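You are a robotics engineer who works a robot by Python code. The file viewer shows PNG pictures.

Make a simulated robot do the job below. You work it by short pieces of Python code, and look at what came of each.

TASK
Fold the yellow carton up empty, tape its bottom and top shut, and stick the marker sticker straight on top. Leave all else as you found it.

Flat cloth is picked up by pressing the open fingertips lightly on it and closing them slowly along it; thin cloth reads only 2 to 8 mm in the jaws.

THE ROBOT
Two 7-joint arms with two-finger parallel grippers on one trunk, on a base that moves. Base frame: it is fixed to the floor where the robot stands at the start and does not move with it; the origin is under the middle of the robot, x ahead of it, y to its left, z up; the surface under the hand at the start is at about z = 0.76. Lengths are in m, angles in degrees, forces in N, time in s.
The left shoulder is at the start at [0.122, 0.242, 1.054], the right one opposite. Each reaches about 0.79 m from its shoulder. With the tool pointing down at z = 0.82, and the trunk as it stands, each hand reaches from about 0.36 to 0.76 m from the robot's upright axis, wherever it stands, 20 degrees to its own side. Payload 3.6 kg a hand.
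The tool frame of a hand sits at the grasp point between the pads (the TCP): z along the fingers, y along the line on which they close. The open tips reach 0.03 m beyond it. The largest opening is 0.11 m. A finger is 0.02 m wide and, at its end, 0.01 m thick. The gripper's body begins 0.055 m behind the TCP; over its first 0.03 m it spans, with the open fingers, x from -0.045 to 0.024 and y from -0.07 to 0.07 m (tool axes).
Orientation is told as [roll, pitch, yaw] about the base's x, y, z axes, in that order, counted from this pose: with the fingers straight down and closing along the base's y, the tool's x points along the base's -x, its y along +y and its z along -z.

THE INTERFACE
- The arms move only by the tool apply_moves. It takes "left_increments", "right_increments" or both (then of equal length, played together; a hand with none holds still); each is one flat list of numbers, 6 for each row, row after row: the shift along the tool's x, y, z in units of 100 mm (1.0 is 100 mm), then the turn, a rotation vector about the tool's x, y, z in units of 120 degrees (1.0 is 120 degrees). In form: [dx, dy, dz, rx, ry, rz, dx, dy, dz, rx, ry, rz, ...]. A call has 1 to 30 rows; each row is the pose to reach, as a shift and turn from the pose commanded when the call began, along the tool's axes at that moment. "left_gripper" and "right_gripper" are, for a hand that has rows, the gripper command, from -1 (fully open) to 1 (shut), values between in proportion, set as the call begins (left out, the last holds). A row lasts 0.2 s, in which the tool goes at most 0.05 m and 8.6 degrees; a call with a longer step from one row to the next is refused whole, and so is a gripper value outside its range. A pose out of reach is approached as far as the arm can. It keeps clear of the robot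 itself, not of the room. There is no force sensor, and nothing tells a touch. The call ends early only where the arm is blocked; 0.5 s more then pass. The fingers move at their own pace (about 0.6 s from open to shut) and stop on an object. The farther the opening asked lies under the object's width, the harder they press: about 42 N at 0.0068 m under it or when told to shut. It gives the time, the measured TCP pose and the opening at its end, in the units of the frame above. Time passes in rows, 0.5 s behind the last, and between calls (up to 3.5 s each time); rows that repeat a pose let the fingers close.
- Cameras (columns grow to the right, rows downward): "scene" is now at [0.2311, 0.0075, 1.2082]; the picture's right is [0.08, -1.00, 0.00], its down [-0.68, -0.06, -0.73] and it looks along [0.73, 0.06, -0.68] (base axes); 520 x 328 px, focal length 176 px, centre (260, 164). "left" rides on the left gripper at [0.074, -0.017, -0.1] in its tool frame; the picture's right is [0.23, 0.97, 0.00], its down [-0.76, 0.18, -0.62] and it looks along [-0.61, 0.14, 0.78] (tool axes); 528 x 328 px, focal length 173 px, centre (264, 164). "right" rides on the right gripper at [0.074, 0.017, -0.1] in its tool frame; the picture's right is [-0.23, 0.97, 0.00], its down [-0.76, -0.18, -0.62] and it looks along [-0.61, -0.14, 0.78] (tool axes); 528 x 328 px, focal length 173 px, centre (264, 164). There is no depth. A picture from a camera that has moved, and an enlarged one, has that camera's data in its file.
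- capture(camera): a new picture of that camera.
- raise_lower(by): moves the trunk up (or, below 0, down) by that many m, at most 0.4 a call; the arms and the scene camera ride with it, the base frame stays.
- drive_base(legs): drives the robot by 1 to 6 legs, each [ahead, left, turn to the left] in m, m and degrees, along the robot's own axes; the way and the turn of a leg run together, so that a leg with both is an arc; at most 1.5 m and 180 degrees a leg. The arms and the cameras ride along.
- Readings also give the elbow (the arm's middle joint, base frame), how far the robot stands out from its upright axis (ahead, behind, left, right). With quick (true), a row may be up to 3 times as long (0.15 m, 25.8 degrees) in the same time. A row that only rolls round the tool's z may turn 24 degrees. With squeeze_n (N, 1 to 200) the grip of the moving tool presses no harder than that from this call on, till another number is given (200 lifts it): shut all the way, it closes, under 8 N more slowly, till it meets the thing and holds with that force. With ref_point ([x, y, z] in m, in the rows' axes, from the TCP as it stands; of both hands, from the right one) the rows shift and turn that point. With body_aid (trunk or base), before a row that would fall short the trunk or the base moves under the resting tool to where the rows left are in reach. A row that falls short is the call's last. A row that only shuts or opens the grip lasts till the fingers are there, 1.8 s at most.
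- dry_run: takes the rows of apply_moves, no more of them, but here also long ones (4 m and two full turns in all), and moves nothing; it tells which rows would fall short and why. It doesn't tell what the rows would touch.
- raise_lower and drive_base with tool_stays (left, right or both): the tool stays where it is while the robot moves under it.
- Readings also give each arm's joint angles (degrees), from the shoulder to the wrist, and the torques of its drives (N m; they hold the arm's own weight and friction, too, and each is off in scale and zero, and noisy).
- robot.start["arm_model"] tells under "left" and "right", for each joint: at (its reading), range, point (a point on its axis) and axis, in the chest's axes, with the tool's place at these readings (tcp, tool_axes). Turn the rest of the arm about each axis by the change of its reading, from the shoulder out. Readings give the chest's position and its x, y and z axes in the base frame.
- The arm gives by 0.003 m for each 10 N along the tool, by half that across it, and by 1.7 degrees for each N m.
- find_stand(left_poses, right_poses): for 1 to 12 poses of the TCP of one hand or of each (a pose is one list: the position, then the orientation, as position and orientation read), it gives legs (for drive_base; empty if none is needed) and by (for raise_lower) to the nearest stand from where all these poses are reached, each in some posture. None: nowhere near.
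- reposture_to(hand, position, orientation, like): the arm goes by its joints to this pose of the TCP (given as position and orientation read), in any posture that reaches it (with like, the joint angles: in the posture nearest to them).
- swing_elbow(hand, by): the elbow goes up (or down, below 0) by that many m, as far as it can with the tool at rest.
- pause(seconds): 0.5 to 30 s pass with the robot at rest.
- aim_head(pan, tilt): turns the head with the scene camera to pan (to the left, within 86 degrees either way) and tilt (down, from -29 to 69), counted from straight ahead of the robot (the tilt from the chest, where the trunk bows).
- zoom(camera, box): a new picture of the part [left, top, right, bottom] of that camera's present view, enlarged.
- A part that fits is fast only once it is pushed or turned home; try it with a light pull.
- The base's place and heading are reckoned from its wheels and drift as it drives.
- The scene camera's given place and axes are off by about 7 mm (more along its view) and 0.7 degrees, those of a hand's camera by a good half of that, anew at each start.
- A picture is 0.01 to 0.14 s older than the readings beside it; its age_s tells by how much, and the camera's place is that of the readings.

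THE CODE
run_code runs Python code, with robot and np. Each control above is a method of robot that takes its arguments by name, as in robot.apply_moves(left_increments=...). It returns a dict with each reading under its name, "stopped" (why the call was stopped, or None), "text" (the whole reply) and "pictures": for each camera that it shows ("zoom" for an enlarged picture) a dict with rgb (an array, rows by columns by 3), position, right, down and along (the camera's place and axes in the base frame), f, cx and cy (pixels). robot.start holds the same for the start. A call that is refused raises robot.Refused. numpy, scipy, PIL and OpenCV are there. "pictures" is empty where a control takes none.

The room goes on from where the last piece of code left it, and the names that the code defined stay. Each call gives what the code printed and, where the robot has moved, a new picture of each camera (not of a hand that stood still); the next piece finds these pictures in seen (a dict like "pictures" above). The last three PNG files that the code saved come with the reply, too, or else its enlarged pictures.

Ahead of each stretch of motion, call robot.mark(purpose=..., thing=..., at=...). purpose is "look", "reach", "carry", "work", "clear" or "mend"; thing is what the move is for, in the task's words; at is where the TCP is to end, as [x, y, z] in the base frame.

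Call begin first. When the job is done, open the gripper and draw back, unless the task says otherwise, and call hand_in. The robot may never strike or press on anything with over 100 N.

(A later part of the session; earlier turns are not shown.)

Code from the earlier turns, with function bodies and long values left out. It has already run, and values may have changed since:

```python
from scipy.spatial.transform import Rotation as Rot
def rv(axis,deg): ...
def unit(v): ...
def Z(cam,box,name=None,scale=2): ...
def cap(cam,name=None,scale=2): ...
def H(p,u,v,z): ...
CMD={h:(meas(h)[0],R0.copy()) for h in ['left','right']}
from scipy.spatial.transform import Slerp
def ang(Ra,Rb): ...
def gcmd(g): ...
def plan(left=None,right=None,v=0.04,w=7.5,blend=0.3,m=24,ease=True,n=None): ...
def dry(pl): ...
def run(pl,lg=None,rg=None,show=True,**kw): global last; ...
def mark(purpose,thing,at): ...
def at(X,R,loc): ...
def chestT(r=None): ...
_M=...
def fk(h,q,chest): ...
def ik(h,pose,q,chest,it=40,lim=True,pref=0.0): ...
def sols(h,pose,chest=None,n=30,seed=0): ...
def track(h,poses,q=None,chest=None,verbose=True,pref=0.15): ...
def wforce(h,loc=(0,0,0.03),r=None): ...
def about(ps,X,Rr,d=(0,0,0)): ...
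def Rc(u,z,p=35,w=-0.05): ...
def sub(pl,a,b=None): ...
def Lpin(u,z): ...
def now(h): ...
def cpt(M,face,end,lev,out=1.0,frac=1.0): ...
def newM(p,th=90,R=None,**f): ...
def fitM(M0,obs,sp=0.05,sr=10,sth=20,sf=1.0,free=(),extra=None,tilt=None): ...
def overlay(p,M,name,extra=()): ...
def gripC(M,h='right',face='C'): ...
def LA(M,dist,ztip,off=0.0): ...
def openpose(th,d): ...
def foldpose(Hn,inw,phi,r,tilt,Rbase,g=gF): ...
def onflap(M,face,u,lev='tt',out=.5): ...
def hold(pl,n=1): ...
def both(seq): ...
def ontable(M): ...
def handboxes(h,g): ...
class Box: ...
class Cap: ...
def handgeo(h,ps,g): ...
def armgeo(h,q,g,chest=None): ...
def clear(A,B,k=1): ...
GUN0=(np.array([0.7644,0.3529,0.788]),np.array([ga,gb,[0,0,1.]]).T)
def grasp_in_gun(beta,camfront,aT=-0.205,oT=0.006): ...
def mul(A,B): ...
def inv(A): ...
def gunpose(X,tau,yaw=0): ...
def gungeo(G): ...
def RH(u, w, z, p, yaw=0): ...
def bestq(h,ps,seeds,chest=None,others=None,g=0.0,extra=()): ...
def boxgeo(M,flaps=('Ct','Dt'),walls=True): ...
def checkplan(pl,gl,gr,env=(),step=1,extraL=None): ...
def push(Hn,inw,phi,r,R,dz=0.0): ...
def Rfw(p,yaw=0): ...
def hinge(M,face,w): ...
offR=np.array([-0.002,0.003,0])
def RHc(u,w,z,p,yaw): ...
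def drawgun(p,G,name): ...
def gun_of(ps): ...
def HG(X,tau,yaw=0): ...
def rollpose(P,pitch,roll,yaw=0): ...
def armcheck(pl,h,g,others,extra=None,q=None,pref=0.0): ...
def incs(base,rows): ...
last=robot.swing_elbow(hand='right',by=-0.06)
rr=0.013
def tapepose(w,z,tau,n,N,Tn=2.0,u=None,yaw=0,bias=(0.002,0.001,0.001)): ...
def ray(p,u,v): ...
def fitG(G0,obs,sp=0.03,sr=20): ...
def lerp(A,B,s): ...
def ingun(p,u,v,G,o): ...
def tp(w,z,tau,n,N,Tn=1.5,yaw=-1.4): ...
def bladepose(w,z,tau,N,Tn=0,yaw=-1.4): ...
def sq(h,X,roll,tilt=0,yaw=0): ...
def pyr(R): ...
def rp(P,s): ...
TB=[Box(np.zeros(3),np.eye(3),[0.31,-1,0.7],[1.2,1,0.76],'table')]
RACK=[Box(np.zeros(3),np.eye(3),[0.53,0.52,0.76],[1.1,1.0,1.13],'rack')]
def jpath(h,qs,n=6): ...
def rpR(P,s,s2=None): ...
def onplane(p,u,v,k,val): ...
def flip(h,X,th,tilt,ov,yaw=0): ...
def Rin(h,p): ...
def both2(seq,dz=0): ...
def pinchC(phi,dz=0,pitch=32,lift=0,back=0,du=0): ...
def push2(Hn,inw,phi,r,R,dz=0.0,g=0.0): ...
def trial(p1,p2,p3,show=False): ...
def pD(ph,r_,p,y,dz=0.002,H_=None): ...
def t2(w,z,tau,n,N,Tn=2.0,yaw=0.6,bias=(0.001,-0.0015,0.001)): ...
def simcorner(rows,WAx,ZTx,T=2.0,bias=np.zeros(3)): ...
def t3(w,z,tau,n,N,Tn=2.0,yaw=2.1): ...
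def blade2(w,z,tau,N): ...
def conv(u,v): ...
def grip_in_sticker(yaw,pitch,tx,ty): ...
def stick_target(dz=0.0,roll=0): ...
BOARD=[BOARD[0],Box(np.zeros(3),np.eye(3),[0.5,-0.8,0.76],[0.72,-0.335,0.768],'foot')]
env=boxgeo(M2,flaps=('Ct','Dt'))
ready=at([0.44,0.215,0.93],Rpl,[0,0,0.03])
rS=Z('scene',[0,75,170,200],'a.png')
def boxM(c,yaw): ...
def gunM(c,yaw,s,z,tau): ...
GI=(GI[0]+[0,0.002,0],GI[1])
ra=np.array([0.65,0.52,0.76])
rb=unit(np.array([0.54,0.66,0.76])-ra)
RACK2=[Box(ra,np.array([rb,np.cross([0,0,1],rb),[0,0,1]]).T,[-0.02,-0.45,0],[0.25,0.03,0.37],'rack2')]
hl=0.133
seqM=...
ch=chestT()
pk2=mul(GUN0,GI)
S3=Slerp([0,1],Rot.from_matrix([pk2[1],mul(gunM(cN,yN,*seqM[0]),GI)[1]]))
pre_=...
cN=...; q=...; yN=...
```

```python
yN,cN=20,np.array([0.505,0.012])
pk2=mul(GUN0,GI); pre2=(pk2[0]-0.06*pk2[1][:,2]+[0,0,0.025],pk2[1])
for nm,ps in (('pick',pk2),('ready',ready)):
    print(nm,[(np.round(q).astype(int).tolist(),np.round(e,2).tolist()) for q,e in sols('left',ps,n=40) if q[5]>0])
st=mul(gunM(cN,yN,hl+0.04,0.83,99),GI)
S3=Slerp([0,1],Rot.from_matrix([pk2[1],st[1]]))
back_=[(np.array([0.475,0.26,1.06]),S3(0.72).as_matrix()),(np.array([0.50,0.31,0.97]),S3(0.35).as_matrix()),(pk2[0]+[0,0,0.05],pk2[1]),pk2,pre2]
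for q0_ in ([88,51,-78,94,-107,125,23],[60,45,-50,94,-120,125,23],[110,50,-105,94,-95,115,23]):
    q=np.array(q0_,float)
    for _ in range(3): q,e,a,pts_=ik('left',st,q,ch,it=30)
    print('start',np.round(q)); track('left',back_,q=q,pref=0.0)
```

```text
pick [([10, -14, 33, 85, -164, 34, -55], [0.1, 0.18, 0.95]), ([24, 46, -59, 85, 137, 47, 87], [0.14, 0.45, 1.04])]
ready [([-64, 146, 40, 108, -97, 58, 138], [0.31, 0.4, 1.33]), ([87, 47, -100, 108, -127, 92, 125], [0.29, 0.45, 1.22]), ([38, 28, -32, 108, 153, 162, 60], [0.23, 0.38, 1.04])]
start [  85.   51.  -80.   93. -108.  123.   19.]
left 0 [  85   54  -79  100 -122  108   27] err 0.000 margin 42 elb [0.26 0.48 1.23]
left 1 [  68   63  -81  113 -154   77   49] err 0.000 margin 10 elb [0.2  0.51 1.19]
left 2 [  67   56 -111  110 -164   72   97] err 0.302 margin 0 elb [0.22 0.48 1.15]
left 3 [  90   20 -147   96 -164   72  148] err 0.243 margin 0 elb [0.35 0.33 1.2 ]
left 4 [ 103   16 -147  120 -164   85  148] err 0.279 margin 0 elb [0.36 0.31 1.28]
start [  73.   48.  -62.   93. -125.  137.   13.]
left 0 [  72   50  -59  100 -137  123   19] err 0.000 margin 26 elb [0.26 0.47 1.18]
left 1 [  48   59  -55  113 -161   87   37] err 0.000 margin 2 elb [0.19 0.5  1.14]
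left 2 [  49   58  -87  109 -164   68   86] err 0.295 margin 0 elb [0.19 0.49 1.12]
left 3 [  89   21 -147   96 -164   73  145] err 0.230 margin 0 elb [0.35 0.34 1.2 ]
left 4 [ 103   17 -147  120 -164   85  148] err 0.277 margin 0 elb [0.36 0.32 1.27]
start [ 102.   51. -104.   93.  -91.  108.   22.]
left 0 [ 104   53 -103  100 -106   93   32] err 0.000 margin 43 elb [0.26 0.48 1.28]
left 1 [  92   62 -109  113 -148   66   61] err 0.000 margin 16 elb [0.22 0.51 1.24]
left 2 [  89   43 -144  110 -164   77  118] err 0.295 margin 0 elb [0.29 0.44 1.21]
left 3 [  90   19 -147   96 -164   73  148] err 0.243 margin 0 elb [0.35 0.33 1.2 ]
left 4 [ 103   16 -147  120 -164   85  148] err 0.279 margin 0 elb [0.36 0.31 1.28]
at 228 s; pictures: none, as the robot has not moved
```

```python
def scan(h,ps,sign,n=60):
    rg=_M[h][5]; rs=np.random.RandomState(1); out=[]
    for _ in range(n):
        q0_=np.array([rs.uniform(-20,130),rs.uniform(0,80),rs.uniform(-140,30),rs.uniform(40,120),rs.uniform(60,160),sign*rs.uniform(60,150),rs.uniform(-160,0)])
        q,e,a,pts_=ik(h,ps,q0_,ch,it=40)
        if e<0.002 and a<1 and q[5]*sign>0: out.append((np.round(q).astype(int).tolist(),np.round(pts_[3],2).tolist()))
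    out.sort(key=lambda x:x[0][2]); keep=[]
    for o in out:
        if not keep or abs(o[0][2]-keep[-1][0][2])>18: keep.append(o)
    return keep
for x in [(hl+rr,0.778,97),(hl-0.005,0.878,93),(hl-0.045,0.878,130),(hl-0.045,0.884,160)]:
    print(x[2]); 
    for o in scan('left',mul(gunM(cN,yN,*x),GI),-1): print('   ',o)
```

```text
97
    ([110, 38, -127, 88, 161, -89, -104], [0.31, 0.42, 1.31])
    ([91, 44, -97, 88, 151, -107, -86], [0.3, 0.44, 1.23])
    ([77, 43, -77, 88, 149, -121, -75], [0.29, 0.44, 1.19])
    ([66, 40, -58, 88, 150, -138, -62], [0.28, 0.42, 1.14])
93
130
    ([92, 65, -102, 94, 164, -90, -128], [0.21, 0.51, 1.24])
    ([78, 65, -83, 94, 160, -96, -121], [0.21, 0.51, 1.22])
    ([64, 63, -63, 94, 157, -103, -114], [0.2, 0.51, 1.18])
    ([48, 57, -39, 94, 154, -116, -102], [0.2, 0.49, 1.14])
    ([38, 46, -19, 94, 157, -138, -83], [0.2, 0.46, 1.08])
160
    ([23, 44, -14, 69, 164, -131, -134], [0.15, 0.46, 1.05])
at 228 s; pictures: none, as the robot has not moved
```

```python
Rps=Rfw(32,38)
ps0=at([0.366,-0.097,0.838],Rps,[0,0,0.03]); ps1=at([0.447,-0.099,0.838],Rps,[0,0,0.03])
b0=pyr(CMD['right'][1]); b1=pyr(Rps)
wR=[rpR((0.62,-0.25,1.06),0.15),rpR((0.50,-0.19,1.0),0.48),rpR((0.385,-0.15,0.92),0.82),(ps0[0]+[-0.01,-0.005,0.015],Rps),ps0]
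GUN2=(GUN0[0]+[0.001,0.001,0],GUN0[1]); GIp=grasp_in_gun(60,True,aT=-0.25,oT=0.004)
pick=mul(GUN2,GIp); pre=(pick[0]-0.06*pick[1][:,2]+[0,0,0.025],pick[1])
S2=Slerp([0,1],Rot.from_matrix([CMD['left'][1],pick[1]]))
wL=[(np.array([0.443,0.24,0.955]),S2(0.15).as_matrix()),(np.array([0.448,0.28,0.935]),S2(0.45).as_matrix()),(np.array([0.452,0.315,0.895]),S2(0.78).as_matrix()),(pre[0]+[-0.005,-0.002,0.012],S2(0.96).as_matrix()),pre]
plM=plan(left=wL,right=wR,v=0.045,w=8.3)
armcheck(sub(plM,1),'right',0.0,{'box':env,'board':BOARD,'table':TB}); armcheck(plM,'left',0.06,{'box':env,'gun':gungeo(GUN2)}); dry({'right':plM['right']+[ps1]})
# the wrist flip with the gun, by joints
yN,cN=20,np.array([0.512,0.024])
liftA=rollpose((0.505,0.31,1.0),38,0,5)
stB=mul(gunM(cN,yN,hl+0.06,0.86,104),GI)
qA,_=track('left',[pick,(pick[0]+[0,0,0.05],pick[1]),liftA],verbose=False,pref=0)
qB=np.array([85,51,-80,93,-108,123,19.])
for _ in range(3): qB,e,a,_p=ik('left',stB,qB,ch,it=30)
print(np.round(qA),np.round(qB))
for s in np.linspace(0,1,9):
    q=qA+(qB-qA)*s; ps=fk('left',q,ch)[:2]; A=armgeo('left',q,0.022)+gungeo(gun_of(ps))
    print(np.round(ps[0],2),np.round(gun_of(ps)[0],2),clear(A,RACK2)[0][0],clear(A,boxgeo(boxM(cN,yN)))[0][0],clear(A,TB)[0][0])
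```

```text
3 [  70   43  -92  115   28 -105 -108] e 0.000 elb [ 0.28 -0.43  1.15] wr [ 0.38 -0.17  1.09]
7 [  59   53 -100  130    5  -82  -92] e 0.000 elb [ 0.22 -0.47  1.13] wr [ 0.27 -0.2   1.04]
11 [  48   53 -107  125  -21  -54  -75] e 0.000 elb [ 0.19 -0.47  1.1 ] wr [ 0.21 -0.22  0.97]
12 [  48   51 -107  121  -22  -52  -74] e 0.000 elb [ 0.2  -0.47  1.09] wr [ 0.22 -0.21  0.95]
{'box': ((0.012, 'r.f1', 'Dw'), 12), 'board': ((0.071, 'r.f-1', 'board'), 0), 'table': ((0.07, 'r.f-1', 'table'), 12)}
3 [  63   50  -75  115   89 -113   -9] e 0.000 elb [0.25 0.46 1.15] wr [0.41 0.22 1.13]
7 [  56   56  -80  120   57 -103  -30] e 0.000 elb [0.21 0.48 1.14] wr [0.35 0.24 1.08]
11 [ 50  61 -92 115  12 -79 -46] e 0.000 elb [0.18 0.5  1.13] wr [0.31 0.29 0.99]
13 [ 48  60 -96 107  -6 -69 -46] e 0.000 elb [0.18 0.5  1.12] wr [0.3  0.31 0.94]
{'box': ((0.089, 'l.f1', 'Ct'), 0), 'gun': ((0.026, 'l.f-1', 'g.handle'), 13)}
DRY 15 every row is in reach
[ 72.  67. -92. 123.  35. -71. -75.] [  87.   59.  -80.   93. -106.  125.   10.]
[0.5  0.31 1.  ] [0.75 0.3  0.96] 0.082 0.151 0.172
[0.55 0.26 1.05] [0.79 0.22 1.07] 0.145 0.182 0.237
[0.55 0.21 1.1 ] [0.78 0.12 1.16] 0.189 0.21 0.284
[0.54 0.17 1.13] [0.73 0.03 1.2 ] 0.196 0.219 0.308
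[0.51 0.15 1.13] [ 0.66 -0.04  1.17] 0.206 0.193 0.296
[0.47 0.16 1.11] [ 0.59 -0.06  1.1 ] 0.191 0.136 0.24
[0.45 0.2  1.09] [ 0.54 -0.02  0.99] 0.18 0.057 0.162
[0.43 0.24 1.08] [0.49 0.08 0.9 ] 0.163 0.006 0.111
[0.42 0.29 1.09] [0.45 0.21 0.86] 0.124 0.045 0.08
at 228 s; pictures: scene
```

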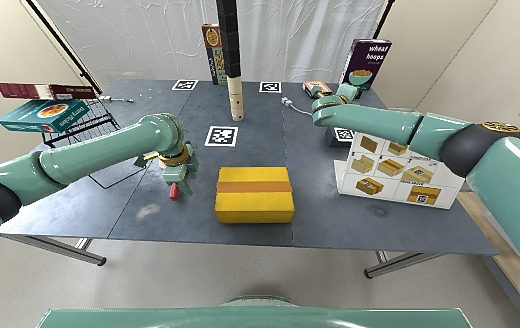

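```python
qP0=np.array([46,50,-97,86,-12,-57,-43.]); qP0,_,_,_=ik('left',pick,qP0,ch,it=30)
wallp=mul(gunM(cN,yN,hl+0.035,0.80,98),GI); qW=np.array([80,44,-80,89,-110,117,26.])
for _ in range(3): qW,_,_,_=ik('left',wallp,qW,ch,it=30)
boxN=boxgeo(boxM(cN,yN),flaps=('Ct','Dt'))
from scipy.optimize import minimize
def pathcost(x,verbose=False):
    qa,qb=x[:7],x[7:]; Q=[qP0+(qa-qP0)*s for s in (0,.5)]+[qa+(qb-qa)*s for s in np.linspace(0,1,7)]+[qb+(qW-qb)*s for s in (.33,.66,1)]
    PS=[fk('left',q,ch)[:2] for q in Q]; Ro=np.array([gun_of(p)[0] for p in PS]); Tc=np.array([p[0] for p in PS])
    L=np.linalg.norm(np.diff(Ro,axis=0),axis=1).sum()+np.linalg.norm(np.diff(Tc,axis=0),axis=1).sum()+0.002*sum(ang(a[1],b[1]) for a,b in zip(PS,PS[1:]))
    pen=np.maximum(0,0.88-Ro[2:9,2]).sum()*10+np.maximum(0,0.92-Tc[2:9,2]).sum()*10+np.maximum(0,0.22-Ro[2:9,1]).sum()*5+np.maximum(0,Ro[2:9,1]-0.38).sum()*10+np.maximum(0,0.81-Ro[1,2])*10+max(0,qa[5]+32)*0.02+max(0,32-qb[5])*0.02
    if verbose:
        for q,p in zip(Q,PS):
            A=armgeo('left',q,0.022)+gungeo(gun_of(p)); print(np.round(q).astype(int),np.round(p[0],2),np.round(gun_of(p)[0],2),np.round(pyr(p[1])),clear(A,RACK2)[0][0],clear(A,boxN)[0][0],clear(A,TB)[0][0])
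    return L+pen
x0=np.r_[[50,60,-95,100,-30,-35,-30],[70,60,-85,100,-90,50,0]]
so=minimize(pathcost,x0,method='Powell',options={'maxfev':6000,'xtol':0.5,'ftol':1e-3}); print(so.fun); pathcost(so.x,True)
```

```text
1.3209696834561129
[ 48  49 -96  85 -12 -58 -44] [0.51 0.34 0.79] [0.76 0.35 0.79] [30. -0.  9.] 0.04 0.108 0.0
[ 54  58 -96  93 -18 -47 -46] [0.53 0.35 0.86] [0.78 0.33 0.87] [27. -4. -0.] 0.051 0.121 0.062
[ 61  66 -97 101 -24 -36 -48] [0.54 0.35 0.92] [0.78 0.29 0.94] [24. -6. -9.] 0.062 0.15 0.129
[ 62  66 -95  96 -29 -20 -46] [0.55 0.35 0.92] [0.79 0.27 0.93] [ 27. -15. -18.] 0.072 0.145 0.114
[ 63  66 -93  92 -34  -4 -44] [0.55 0.34 0.92] [0.78 0.25 0.92] [ 30. -24. -27.] 0.083 0.135 0.096
[ 65  67 -91  88 -39  12 -41] [0.55 0.35 0.93] [0.77 0.24 0.91] [ 33. -34. -36.] 0.076 0.127 0.077
[ 66  67 -89  84 -44  28 -39] [0.54 0.35 0.94] [0.75 0.23 0.9 ] [ 36. -46. -46.] 0.059 0.12 0.06
[ 67  67 -88  79 -48  44 -37] [0.53 0.36 0.95] [0.73 0.22 0.89] [ 38. -58. -56.] 0.043 0.113 0.049
[ 68  67 -86  75 -53  60 -34] [0.51 0.37 0.96] [0.69 0.22 0.88] [ 38. -72. -66.] 0.029 0.098 0.044
[ 73  61 -84  80 -72  80 -17] [0.48 0.3  0.98] [0.6  0.12 0.85] [ 43. -96. -93.] 0.073 -0.013 0.033
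[ 78  55 -83  84 -90 100   0] [0.45 0.26 1.01] [0.51 0.12 0.81] [  51. -126. -118.] 0.118 -0.012 0.024
[  83   49  -82   89 -110  121   18] [0.44 0.24 1.04] [0.45 0.18 0.8 ] [  59. -164. -146.] 0.156 0.022 0.023
at 228 s; pictures: none, as the robot has not moved
```

```python
import linecache, inspect
ps_=cap('scene','s.png'); pl_=cap('left','l.png'); pr_=cap('right','r.png')
ks=sorted([k for k in linecache.cache if k.startswith('code')],key=lambda k:int(k[4:]) if k[4:].isdigit() else 0)
print(ks[-14:])
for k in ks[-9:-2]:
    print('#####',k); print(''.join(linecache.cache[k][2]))
```

```text
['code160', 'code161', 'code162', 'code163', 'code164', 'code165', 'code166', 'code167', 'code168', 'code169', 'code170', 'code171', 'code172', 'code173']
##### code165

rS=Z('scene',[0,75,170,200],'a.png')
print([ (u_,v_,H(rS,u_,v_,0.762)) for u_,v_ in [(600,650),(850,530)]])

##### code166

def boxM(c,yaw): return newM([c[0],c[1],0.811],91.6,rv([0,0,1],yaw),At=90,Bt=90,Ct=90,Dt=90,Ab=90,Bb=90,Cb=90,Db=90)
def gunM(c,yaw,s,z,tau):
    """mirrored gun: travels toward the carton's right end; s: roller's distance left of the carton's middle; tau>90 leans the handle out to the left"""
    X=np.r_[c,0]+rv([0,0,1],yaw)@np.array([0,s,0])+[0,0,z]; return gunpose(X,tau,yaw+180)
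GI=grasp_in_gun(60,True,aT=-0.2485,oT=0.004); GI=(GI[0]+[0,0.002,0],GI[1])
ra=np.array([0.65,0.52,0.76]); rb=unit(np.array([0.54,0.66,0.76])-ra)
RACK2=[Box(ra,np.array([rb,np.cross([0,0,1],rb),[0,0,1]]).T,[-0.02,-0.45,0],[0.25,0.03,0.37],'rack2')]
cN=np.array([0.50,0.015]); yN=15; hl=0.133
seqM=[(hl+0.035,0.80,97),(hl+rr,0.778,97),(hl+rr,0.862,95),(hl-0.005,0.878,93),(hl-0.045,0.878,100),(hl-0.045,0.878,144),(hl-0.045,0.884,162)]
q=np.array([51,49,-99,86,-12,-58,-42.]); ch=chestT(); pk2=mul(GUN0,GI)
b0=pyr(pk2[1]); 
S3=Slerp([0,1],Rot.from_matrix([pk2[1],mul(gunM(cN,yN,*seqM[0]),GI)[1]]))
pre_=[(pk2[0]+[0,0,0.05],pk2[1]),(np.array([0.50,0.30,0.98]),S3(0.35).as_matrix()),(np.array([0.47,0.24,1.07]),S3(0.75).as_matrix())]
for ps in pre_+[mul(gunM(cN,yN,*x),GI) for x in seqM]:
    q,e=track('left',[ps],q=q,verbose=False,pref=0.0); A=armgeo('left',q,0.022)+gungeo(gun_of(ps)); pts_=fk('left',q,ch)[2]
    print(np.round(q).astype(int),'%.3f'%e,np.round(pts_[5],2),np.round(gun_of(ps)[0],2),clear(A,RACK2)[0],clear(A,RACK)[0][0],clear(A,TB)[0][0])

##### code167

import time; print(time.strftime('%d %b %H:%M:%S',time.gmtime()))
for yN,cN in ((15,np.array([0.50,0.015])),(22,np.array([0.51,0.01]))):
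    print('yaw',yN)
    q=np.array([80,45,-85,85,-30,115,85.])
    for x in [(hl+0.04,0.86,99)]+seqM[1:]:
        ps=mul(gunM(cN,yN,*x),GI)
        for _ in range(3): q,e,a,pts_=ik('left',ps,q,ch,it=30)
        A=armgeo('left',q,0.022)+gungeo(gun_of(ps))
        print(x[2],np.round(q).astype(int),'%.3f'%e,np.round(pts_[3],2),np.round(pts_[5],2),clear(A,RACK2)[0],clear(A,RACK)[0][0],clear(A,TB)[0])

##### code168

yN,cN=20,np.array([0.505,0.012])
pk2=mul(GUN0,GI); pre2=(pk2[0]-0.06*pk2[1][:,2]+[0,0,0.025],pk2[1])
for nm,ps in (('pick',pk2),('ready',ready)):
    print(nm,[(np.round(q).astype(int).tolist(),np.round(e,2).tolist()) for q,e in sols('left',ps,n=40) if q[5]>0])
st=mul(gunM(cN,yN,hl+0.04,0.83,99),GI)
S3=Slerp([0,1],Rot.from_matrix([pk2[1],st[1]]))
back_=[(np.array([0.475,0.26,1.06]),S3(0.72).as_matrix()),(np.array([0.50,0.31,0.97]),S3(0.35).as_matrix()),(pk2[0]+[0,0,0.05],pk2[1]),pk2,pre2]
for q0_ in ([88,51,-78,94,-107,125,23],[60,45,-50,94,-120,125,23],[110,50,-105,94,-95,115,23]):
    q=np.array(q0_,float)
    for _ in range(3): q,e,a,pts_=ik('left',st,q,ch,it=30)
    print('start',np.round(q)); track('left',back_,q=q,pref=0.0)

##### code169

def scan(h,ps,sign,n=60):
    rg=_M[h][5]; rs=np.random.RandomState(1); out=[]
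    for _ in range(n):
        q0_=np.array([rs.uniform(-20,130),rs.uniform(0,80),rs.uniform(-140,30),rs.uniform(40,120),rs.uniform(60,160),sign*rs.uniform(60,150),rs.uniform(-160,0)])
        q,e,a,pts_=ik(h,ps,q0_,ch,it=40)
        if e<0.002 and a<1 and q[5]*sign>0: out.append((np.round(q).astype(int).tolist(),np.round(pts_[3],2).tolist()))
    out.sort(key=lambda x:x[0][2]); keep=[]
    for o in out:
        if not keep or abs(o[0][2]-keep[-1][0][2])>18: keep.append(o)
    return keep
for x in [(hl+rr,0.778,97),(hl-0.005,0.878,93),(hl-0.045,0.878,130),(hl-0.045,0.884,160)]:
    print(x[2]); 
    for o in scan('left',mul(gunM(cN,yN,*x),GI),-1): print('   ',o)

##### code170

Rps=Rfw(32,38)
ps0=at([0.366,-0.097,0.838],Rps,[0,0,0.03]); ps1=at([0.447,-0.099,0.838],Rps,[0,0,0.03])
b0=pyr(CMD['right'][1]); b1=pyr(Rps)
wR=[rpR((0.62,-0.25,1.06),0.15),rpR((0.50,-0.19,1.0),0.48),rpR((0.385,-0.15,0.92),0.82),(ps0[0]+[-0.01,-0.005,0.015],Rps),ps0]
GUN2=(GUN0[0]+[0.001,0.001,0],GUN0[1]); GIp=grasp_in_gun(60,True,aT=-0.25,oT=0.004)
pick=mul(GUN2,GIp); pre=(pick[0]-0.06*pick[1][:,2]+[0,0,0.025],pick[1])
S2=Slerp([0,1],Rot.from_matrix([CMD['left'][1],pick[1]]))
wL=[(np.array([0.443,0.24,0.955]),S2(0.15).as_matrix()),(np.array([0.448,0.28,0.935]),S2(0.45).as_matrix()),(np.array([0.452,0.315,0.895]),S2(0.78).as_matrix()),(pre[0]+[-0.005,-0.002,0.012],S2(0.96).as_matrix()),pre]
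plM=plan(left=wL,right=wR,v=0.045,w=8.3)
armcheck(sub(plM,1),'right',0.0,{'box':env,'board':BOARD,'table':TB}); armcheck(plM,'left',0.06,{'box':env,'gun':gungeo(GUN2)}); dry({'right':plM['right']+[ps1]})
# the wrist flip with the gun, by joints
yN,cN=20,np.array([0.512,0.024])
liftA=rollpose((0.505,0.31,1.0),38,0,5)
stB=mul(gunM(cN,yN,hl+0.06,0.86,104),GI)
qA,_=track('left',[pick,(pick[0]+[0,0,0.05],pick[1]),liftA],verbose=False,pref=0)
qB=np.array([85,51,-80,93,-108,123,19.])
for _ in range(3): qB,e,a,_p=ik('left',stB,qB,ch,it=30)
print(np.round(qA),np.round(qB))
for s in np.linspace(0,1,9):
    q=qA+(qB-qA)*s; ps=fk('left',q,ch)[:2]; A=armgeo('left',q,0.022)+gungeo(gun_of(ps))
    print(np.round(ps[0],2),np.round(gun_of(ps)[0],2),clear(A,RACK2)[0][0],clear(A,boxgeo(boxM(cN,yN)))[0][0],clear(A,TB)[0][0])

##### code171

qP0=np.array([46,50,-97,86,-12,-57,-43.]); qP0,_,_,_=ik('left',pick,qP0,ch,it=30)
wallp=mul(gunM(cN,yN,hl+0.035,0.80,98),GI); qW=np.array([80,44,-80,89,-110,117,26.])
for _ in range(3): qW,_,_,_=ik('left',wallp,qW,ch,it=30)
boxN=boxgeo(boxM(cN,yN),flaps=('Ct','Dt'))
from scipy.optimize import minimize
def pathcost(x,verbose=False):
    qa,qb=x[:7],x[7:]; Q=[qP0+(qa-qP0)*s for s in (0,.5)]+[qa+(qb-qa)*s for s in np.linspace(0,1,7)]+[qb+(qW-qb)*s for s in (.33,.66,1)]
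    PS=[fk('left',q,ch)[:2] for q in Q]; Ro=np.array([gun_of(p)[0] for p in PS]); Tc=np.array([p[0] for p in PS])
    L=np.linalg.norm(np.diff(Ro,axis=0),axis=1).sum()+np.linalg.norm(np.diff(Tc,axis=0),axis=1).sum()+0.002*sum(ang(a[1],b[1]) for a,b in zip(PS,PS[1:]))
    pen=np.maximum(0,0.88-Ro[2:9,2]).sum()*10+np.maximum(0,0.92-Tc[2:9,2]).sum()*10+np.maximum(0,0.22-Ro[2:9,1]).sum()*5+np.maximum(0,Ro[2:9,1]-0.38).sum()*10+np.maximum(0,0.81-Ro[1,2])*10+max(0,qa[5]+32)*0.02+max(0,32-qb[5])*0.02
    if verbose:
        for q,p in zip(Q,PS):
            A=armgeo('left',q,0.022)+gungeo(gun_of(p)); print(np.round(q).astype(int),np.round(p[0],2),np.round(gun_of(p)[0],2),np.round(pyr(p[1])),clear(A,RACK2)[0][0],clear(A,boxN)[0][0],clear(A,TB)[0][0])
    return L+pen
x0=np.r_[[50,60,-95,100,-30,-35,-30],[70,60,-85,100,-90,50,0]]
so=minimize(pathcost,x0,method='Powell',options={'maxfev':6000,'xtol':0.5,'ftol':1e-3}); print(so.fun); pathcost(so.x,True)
at 228 s; pictures: s.png, l.png, r.png
```

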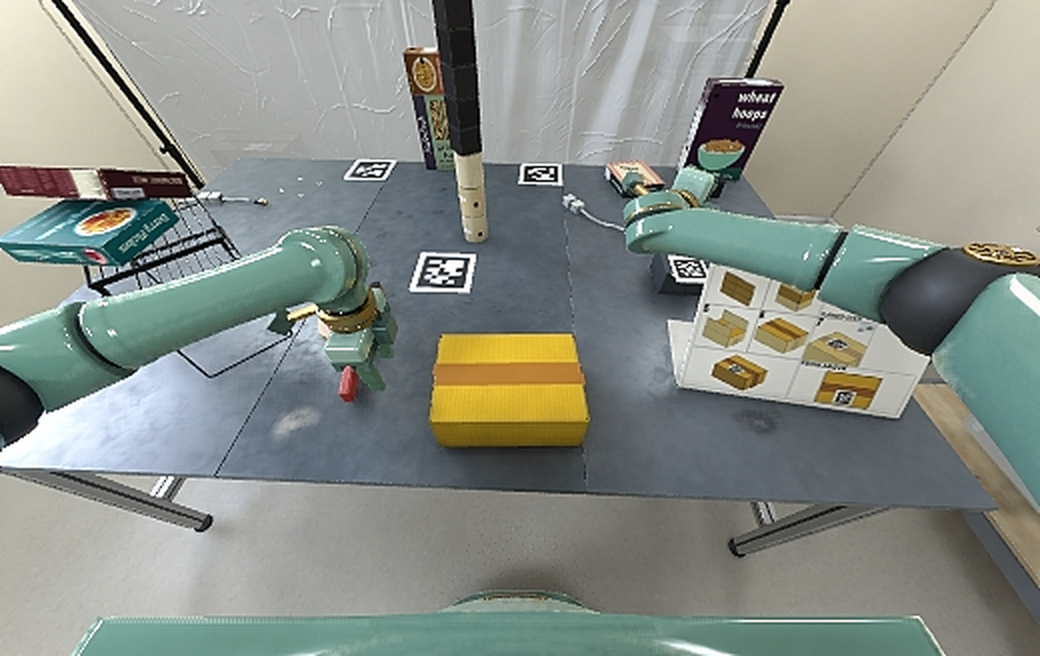

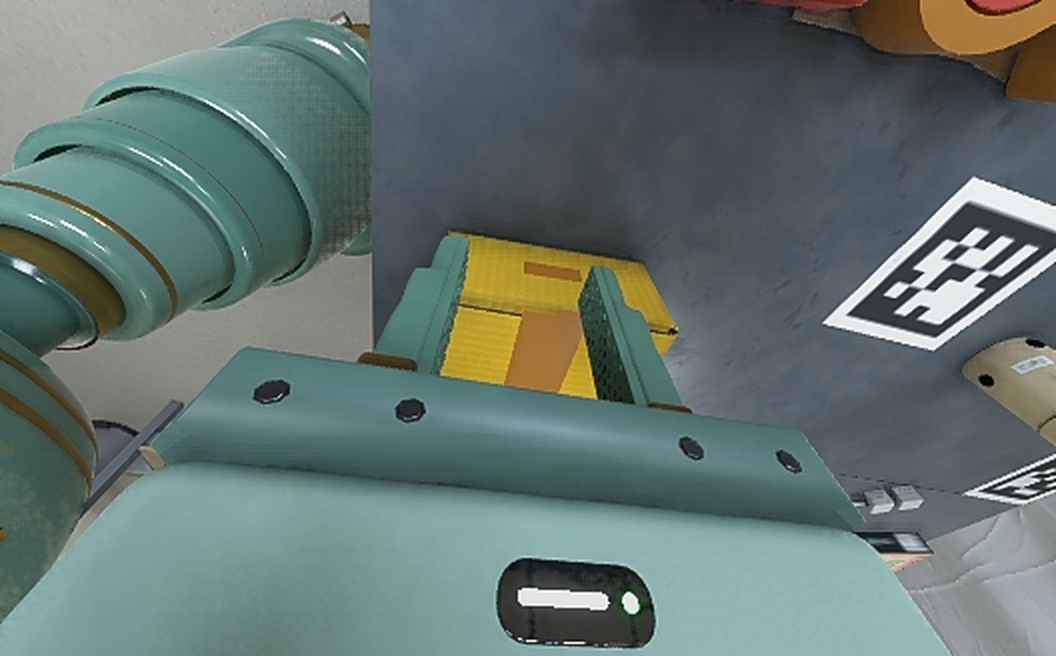

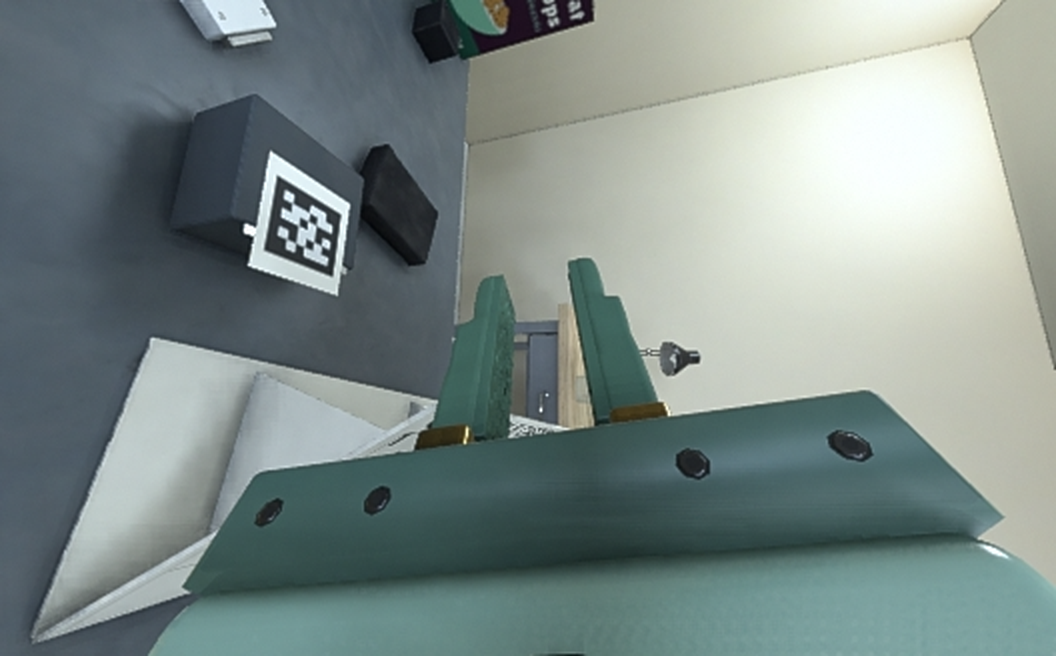

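```python
a=Z('scene',[335,125,470,215],'a.png'); b=Z('left',[200,100,350,200],'b.png'); c=Z('scene',[205,155,305,230],'c.png')
import os; print(sorted(os.listdir('.'))[:80])
```

```text
['.link', '.mark', '.new', '.shown', 'a.png', 'b.png', 'c.png', 'l.png', 'now.json', 'pics', 'printed.txt', 'r.png', 's.png']
at 228 s; pictures: a.png, b.png, c.png
```

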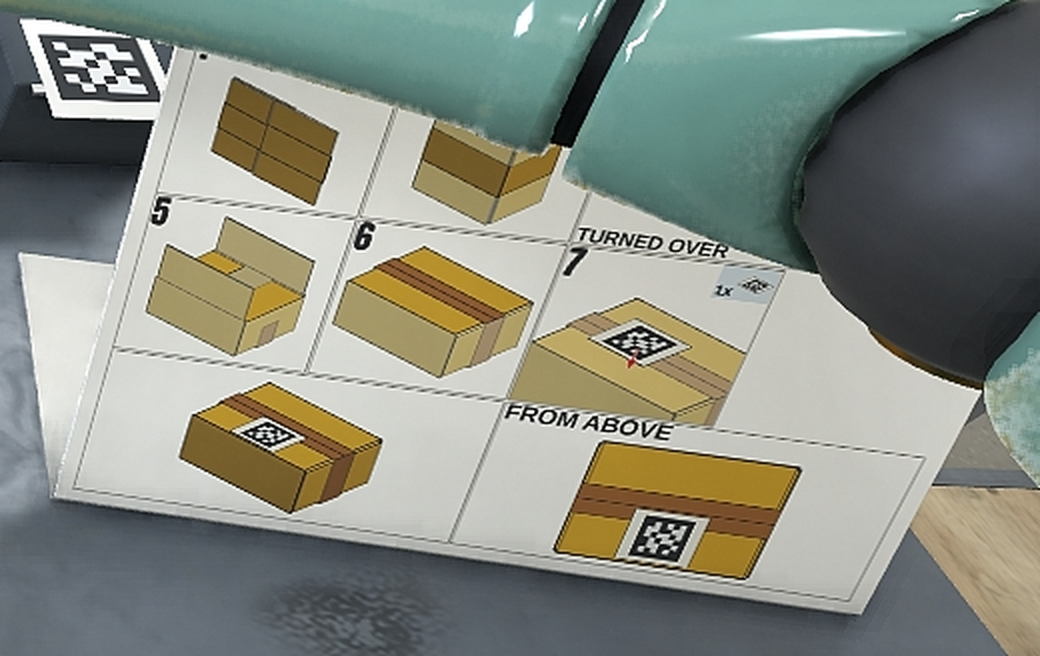

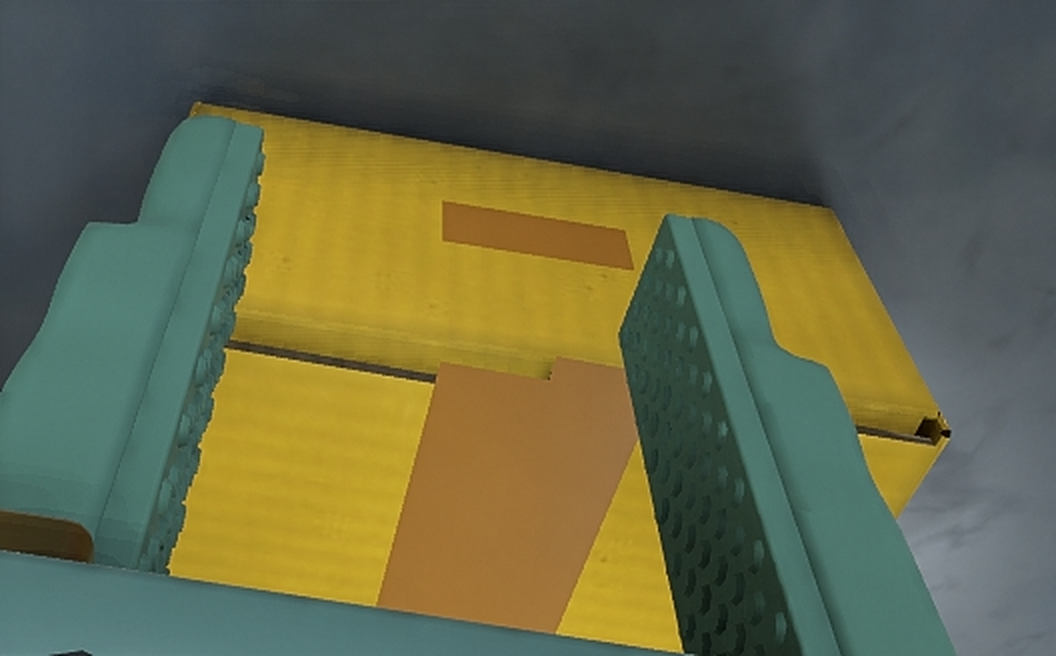

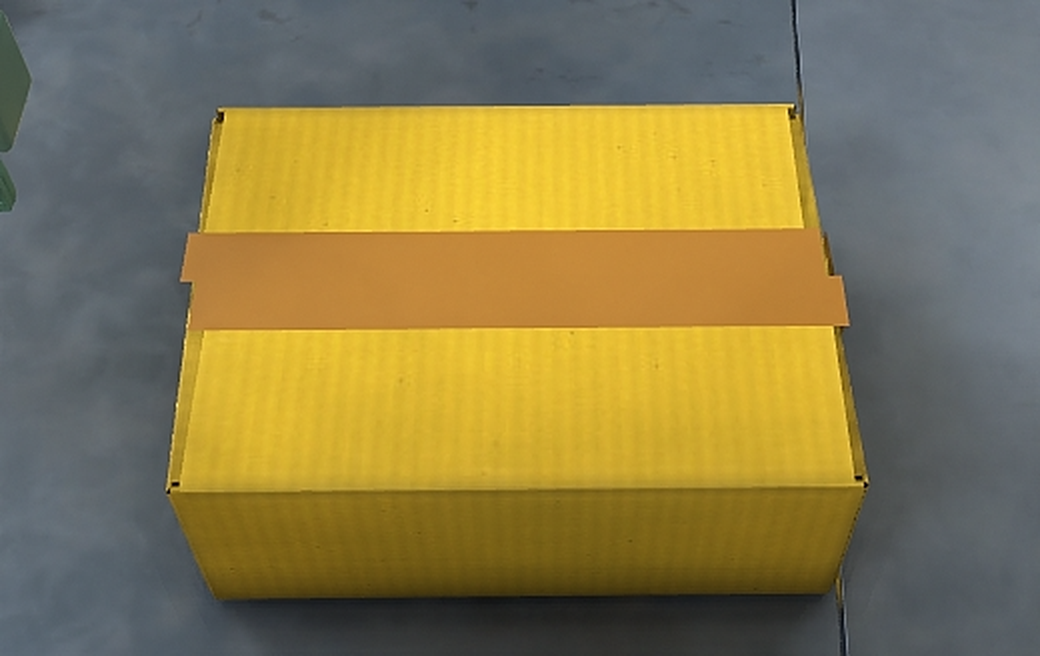

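```python
ch=chestT(); GI=grasp_in_gun(60,True,aT=-0.2485,oT=0.004); GI=(GI[0]+[0,0.002,0],GI[1])
pk2=mul(GUN2,GI); q=np.array([46,50,-97,86,-12,-57,-43.]); q,_,_,_=ik('left',pk2,q,ch,it=30)
WA=0.1505; ZT=0.865
for tw,yw in ((38,2),(42,2),(38,10)):
    print('tau',tw,'yaw',yw)
    wp=[(pk2[0]+[0,0,0.04],pk2[1]),rollpose((0.51,0.32,0.97),38,-20,0),rollpose((0.515,0.285,1.05),40,-85,-20),HG((0.50,0.13,0.93),46,yw),HG((0.4787,0.11,0.878),48,yw),HG((0.4787,WA+0.016,0.862),tw+2,yw),HG((0.4787,WA+0.006,0.85),tw,yw),HG((0.4787,WA+0.006,0.775),tw,yw),HG((0.4787,WA+0.01,0.805),54,yw),HG((0.4787,WA+0.014,0.81),72,yw)]
    qq=q.copy()
    for ps in wp:
        qq,e=track('left',[ps],q=qq,verbose=False,pref=0.1); A=armgeo('left',qq,0.022)+gungeo(gun_of(ps))
        print(np.round(qq).astype(int),'%.3f'%e,np.round(pyr(ps[1])),np.round(ps[0],2),np.round(fk('left',qq,ch)[2][3],2),clear(A,RACK)[0][0])
```

```text
tau 38 yaw 2
[ 49  55 -92  94  -7 -59 -51] 0.000 [30.  0.  9.] [0.52 0.34 0.83] [0.19 0.48 1.11] 0.064
[ 58  68 -81 118  28 -60 -65] 0.000 [ 38. -20.   0.] [0.51 0.32 0.97] [0.17 0.52 1.18] 0.082
[ 60  71 -67 121  59 -52 -40] 0.000 [ 40. -85. -20.] [0.52 0.28 1.05] [0.16 0.53 1.19] 0.115
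[ 64  76 -56 116 112 -53  61] 0.000 [ 39. 117. -48.] [0.49 0.28 1.13] [0.14 0.54 1.22] 0.146
[ 59  76 -60 122  97 -47  68] 0.000 [ 40. 119. -47.] [0.47 0.25 1.08] [0.14 0.54 1.21] 0.177
[ 44  84 -55 109 134 -37  21] 0.000 [ 34. 113. -51.] [0.47 0.34 1.05] [0.1  0.55 1.22] 0.115
[ 40  82 -54 107 138 -35  15] 0.000 [ 32. 111. -52.] [0.47 0.33 1.03] [0.11 0.55 1.21] 0.116
[ 26  73 -45  99 137 -34   5] 0.000 [ 32. 111. -52.] [0.47 0.33 0.95] [0.11 0.53 1.16] 0.116
[ 49  76 -58 118  90 -45  62] 0.000 [ 44. 125. -44.] [0.47 0.28 1.02] [0.14 0.54 1.2 ] 0.157
[ 64  59 -62 126  81 -84  95] 0.000 [ 55. 147. -26.] [0.47 0.21 1.06] [0.22 0.5  1.17] 0.234
tau 42 yaw 2
[ 49  55 -92  94  -7 -59 -51] 0.000 [30.  0.  9.] [0.52 0.34 0.83] [0.19 0.48 1.11] 0.064
[ 58  68 -81 118  28 -60 -65] 0.000 [ 38. -20.   0.] [0.51 0.32 0.97] [0.17 0.52 1.18] 0.082
[ 60  71 -67 121  59 -52 -40] 0.000 [ 40. -85. -20.] [0.52 0.28 1.05] [0.16 0.53 1.19] 0.115
[ 64  76 -56 116 112 -53  61] 0.000 [ 39. 117. -48.] [0.49 0.28 1.13] [0.14 0.54 1.22] 0.146
[ 59  76 -60 122  97 -47  68] 0.000 [ 40. 119. -47.] [0.47 0.25 1.08] [0.14 0.54 1.21] 0.177
[ 50  83 -58 113 122 -38  34] 0.000 [ 37. 116. -49.] [0.47 0.32 1.06] [0.11 0.55 1.23] 0.124
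[ 47  82 -58 111 124 -35  29] 0.000 [ 35. 114. -50.] [0.47 0.32 1.04] [0.11 0.55 1.22] 0.126
[ 35  76 -55 104 125 -30  16] 0.000 [ 35. 114. -50.] [0.47 0.32 0.96] [0.12 0.54 1.18] 0.125
[ 52  76 -61 118  90 -44  62] 0.000 [ 44. 125. -44.] [0.47 0.28 1.02] [0.14 0.54 1.2 ] 0.157
[ 66  60 -65 126  81 -83  95] 0.000 [ 55. 147. -26.] [0.47 0.21 1.06] [0.22 0.5  1.18] 0.234
tau 38 yaw 10
[ 49  55 -92  94  -7 -59 -51] 0.000 [30.  0.  9.] [0.52 0.34 0.83] [0.19 0.48 1.11] 0.064
[ 58  68 -81 118  28 -60 -65] 0.000 [ 38. -20.   0.] [0.51 0.32 0.97] [0.17 0.52 1.18] 0.082
[ 60  71 -67 121  59 -52 -40] 0.000 [ 40. -85. -20.] [0.52 0.28 1.05] [0.16 0.53 1.19] 0.115
[ 61  81 -55 125  97 -50  79] 0.000 [ 39. 117. -40.] [0.47 0.28 1.13] [0.12 0.55 1.23] 0.174
[ 55  79 -58 131  80 -47  90] 0.000 [ 40. 119. -39.] [0.45 0.25 1.08] [0.13 0.54 1.22] 0.207
[ 46  90 -62 119 119 -22  34] 0.000 [ 34. 113. -43.] [0.45 0.33 1.05] [0.08 0.55 1.25] 0.145
[ 44  89 -63 117 125 -18  24] 0.000 [ 32. 111. -44.] [0.44 0.33 1.03] [0.09 0.55 1.24] 0.148
[ 28  81 -56 109 136 -14   3] 0.000 [ 32. 111. -44.] [0.44 0.33 0.95] [0.1  0.55 1.19] 0.148
[ 57  79 -69 125  72 -42  85] 0.000 [ 44. 125. -36.] [0.45 0.28 1.02] [0.13 0.54 1.21] 0.183
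[ 69  59 -69 129  78 -88 109] 0.000 [ 55. 147. -18.] [0.47 0.21 1.06] [0.22 0.5  1.19] 0.242
at 228 s; pictures: none, as the robot has not moved
```

```python
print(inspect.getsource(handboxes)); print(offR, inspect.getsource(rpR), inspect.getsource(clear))
WBr=-0.115
def vblock(p,r_,yw,g,u=0.4787,press=0.0,gap=0.001):
    R=rollpose((0,0,0),p,r_,yw)[1]
    def corners(s): return np.array([R@np.array([x,s*(g/2+dy),0.03]) for x in (-0.01,0.01) for dy in (0,0.01)])
    up,lo=corners(1),corners(-1)
    iu=up[:,2].argmin(); il=lo[:,1].argmax()
    P=np.array([u-0.5*(lo[il,0]+up[iu,0]),WBr-gap-lo[il,1],ZT-press-up[iu,2]])
    return (P,R),P+up[iu],P+lo[il]
qR=np.array(last['right_joint angles'],float); b0=pyr(CMD['right'][1])
for p,r_,yw,g in [(45,-90,50,0.045),(35,-90,55,0.05),(35,-105,35,0.05),(35,-110,25,0.055),(30,-110,35,0.05),(25,-110,45,0.05),(45,-100,30,0.055),(55,-100,25,0.05),(25,-120,20,0.045)]:
    ps,cu,cl=vblock(p,r_,yw,g); b1=pyr(ps[1])
    wp=[rpR((0.62,-0.25,1.06),0.1,0.2),rpR((0.53,-0.19,1.0),0.3,0.6),rpR(ps[0]+[0,-0.01,0.05],0.85,0.95),ps]
    qq=qR.copy(); o=[]
    for w_ in wp:
        qq,e=track('right',[w_],q=qq,verbose=False,pref=0.1); o.append(np.round(qq[4:]).astype(int).tolist())
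    A=armgeo('right',qq,g)
    print((p,r_,yw,g),'up',np.round(cu,3),'lo',np.round(cl,3),np.round(qq).astype(int),o,'%.3f'%e,clear(A,BOARD)[0][0],clear([x for x in A if 'f' not in x.name[2:3]],env,1) if hasattr(A[0],'name') else '')
```

```text
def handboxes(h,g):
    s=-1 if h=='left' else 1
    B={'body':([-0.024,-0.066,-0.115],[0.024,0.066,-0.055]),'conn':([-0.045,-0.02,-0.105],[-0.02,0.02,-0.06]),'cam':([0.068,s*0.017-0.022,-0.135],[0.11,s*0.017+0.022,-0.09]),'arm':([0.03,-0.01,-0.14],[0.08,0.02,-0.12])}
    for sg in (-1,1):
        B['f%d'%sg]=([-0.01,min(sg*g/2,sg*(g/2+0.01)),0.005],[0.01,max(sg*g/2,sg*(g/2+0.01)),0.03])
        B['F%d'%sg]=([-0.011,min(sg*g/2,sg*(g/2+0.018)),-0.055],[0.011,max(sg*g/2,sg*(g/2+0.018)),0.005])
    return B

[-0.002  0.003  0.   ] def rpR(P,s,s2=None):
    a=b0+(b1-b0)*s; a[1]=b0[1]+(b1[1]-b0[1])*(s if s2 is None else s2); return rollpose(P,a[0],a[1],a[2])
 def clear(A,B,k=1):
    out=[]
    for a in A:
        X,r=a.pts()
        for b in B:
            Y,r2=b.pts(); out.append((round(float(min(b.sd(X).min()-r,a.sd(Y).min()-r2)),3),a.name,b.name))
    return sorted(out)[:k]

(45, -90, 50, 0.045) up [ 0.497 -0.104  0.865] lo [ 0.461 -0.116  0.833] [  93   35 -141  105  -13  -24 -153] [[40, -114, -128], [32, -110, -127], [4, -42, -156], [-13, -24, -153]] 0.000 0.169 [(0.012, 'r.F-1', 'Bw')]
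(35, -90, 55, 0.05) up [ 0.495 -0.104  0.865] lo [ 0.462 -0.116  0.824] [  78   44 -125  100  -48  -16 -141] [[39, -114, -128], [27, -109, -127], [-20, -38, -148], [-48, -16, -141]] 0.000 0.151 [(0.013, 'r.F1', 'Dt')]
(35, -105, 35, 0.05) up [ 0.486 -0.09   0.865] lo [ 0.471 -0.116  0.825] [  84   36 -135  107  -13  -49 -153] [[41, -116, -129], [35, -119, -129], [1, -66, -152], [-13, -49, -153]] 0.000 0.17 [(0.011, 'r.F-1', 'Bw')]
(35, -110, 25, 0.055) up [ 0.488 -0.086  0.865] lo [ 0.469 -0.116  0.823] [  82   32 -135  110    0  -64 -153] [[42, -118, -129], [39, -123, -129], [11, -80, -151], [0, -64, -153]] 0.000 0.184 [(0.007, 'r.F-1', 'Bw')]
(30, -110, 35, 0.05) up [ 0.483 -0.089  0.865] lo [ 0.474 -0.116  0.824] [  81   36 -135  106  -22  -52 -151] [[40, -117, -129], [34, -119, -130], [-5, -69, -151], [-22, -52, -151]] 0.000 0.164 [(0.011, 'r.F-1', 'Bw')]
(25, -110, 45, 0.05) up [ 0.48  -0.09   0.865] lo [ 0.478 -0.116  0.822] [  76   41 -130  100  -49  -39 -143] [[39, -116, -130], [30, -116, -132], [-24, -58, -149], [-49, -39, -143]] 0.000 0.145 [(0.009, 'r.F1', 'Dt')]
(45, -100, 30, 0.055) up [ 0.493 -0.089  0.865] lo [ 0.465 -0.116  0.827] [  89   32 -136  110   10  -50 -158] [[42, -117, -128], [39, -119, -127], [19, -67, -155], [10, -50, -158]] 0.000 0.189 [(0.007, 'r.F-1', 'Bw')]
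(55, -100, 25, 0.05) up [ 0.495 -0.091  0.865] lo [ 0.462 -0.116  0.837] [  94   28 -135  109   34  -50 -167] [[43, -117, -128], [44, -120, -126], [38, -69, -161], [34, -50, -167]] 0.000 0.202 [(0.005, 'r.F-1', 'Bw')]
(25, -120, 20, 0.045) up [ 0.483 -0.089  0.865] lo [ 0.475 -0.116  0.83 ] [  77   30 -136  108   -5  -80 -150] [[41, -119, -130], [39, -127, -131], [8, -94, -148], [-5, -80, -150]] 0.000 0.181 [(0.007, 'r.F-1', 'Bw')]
at 228 s; pictures: none, as the robot has not moved
```

```python
gV=0.05
vb,cu,cl=vblock(30,-110,35,gV,press=0.006,gap=0.0015); vb=(vb[0]-offR,vb[1])
vb0=(vb[0]+[-0.002,-0.009,0.018],vb[1])
b0=pyr(CMD['right'][1]); b1=pyr(vb[1])
wR=[rpR((0.635,-0.265,1.075),0.12,0.2),rpR((0.565,-0.21,1.03),0.36,0.5),rpR((0.50,-0.165,0.96),0.7,0.8),rpR(vb0[0]+[0.002,-0.008,0.025],0.95,1.0),vb0]
plM=plan(left=wL,right=wR,v=0.045,w=8.3)
armcheck(sub(plM,1),'right',gV,{'box':env,'board':BOARD,'table':TB}); armcheck(plM,'left',0.06,{'box':env,'gun':gungeo(GUN2)}); dry(plM)
print(clear(handgeo('right',vb,gV),env,6))
```

```text
3 [  80   40 -102  108   32 -105 -140] e 0.000 elb [ 0.3  -0.42  1.19] wr [ 0.41 -0.16  1.1 ]
7 [  82   44 -117  118   13  -84 -150] e 0.000 elb [ 0.29 -0.44  1.19] wr [ 0.34 -0.19  1.05]
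11 [  82   43 -132  112  -18  -52 -157] e 0.000 elb [ 0.29 -0.44  1.18] wr [ 0.33 -0.23  0.99]
12 [  81   41 -132  108  -22  -49 -156] e 0.000 elb [ 0.29 -0.43  1.18] wr [ 0.33 -0.23  0.97]
{'box': ((0.01, 'r.f1', 'Dt'), 12), 'board': ((0.064, 'r.f-1', 'board'), 0), 'table': ((0.068, 'r.f-1', 'table'), 12)}
3 [  63   50  -76  116   86 -113  -11] e 0.000 elb [0.24 0.46 1.14] wr [0.4  0.22 1.13]
7 [ 55  57 -82 121  50 -99 -34] e 0.000 elb [0.2  0.49 1.13] wr [0.34 0.24 1.06]
11 [ 49  61 -93 114   8 -77 -46] e 0.000 elb [0.18 0.5  1.13] wr [0.3  0.29 0.98]
13 [ 48  60 -96 107  -6 -69 -46] e 0.000 elb [0.18 0.5  1.12] wr [0.3  0.31 0.94]
{'box': ((0.089, 'l.f1', 'Ct'), 0), 'gun': ((0.026, 'l.f-1', 'g.handle'), 13)}
DRY 14 every row is in reach
[(-0.001, 'r.f1', 'Ct'), (-0.001, 'r.f1', 'Dt'), (0.004, 'r.f-1', 'Bw'), (0.005, 'r.F1', 'Dt'), (0.008, 'r.f1', 'Bw'), (0.011, 'r.F1', 'Ct')]
at 228 s; pictures: scene
```

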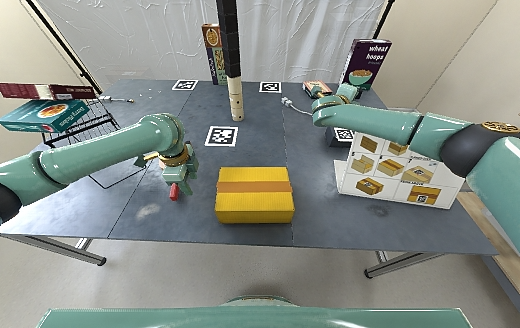

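```python
mark('mend','tape gun (the tape end on the left wall did not stick)',pick[0])
run(plM,lg=gcmd(0.06),rg=gcmd(gV))
gS=Z('scene',[130,110,330,236],'a.png'); gL=cap('left','b.png'); gR=cap('right','c.png')
drawgun(gS,GUN2,'a.png');drawgun(gL,GUN2,'b.png')
```

```text
left P [0.4628 0.3315 0.844 ] err mm [ 0.1 -2.7 -3. ] rot err [-0.6 -0.2 -0.1] w 0.0599 q [47.7, 59.5, -95.8, 106.7, -6.3, -69.5, -45.8] elb [0.17 0.5  1.12]
right P [ 0.4593 -0.1325  0.8755] err mm [-4.9  3.9  0.9] rot err [-0.3  0.3  0. ] w 0.0502 q [80.8, 41.3, -132.2, 110.0, -20.3, -50.2, -157.3] elb [ 0.29 -0.43  1.18]
t 231.7 stopped None chest [0.0354 0.0012 1.2581]
at 232 s; pictures: scene, right, left, c.png, a.png, b.png
```

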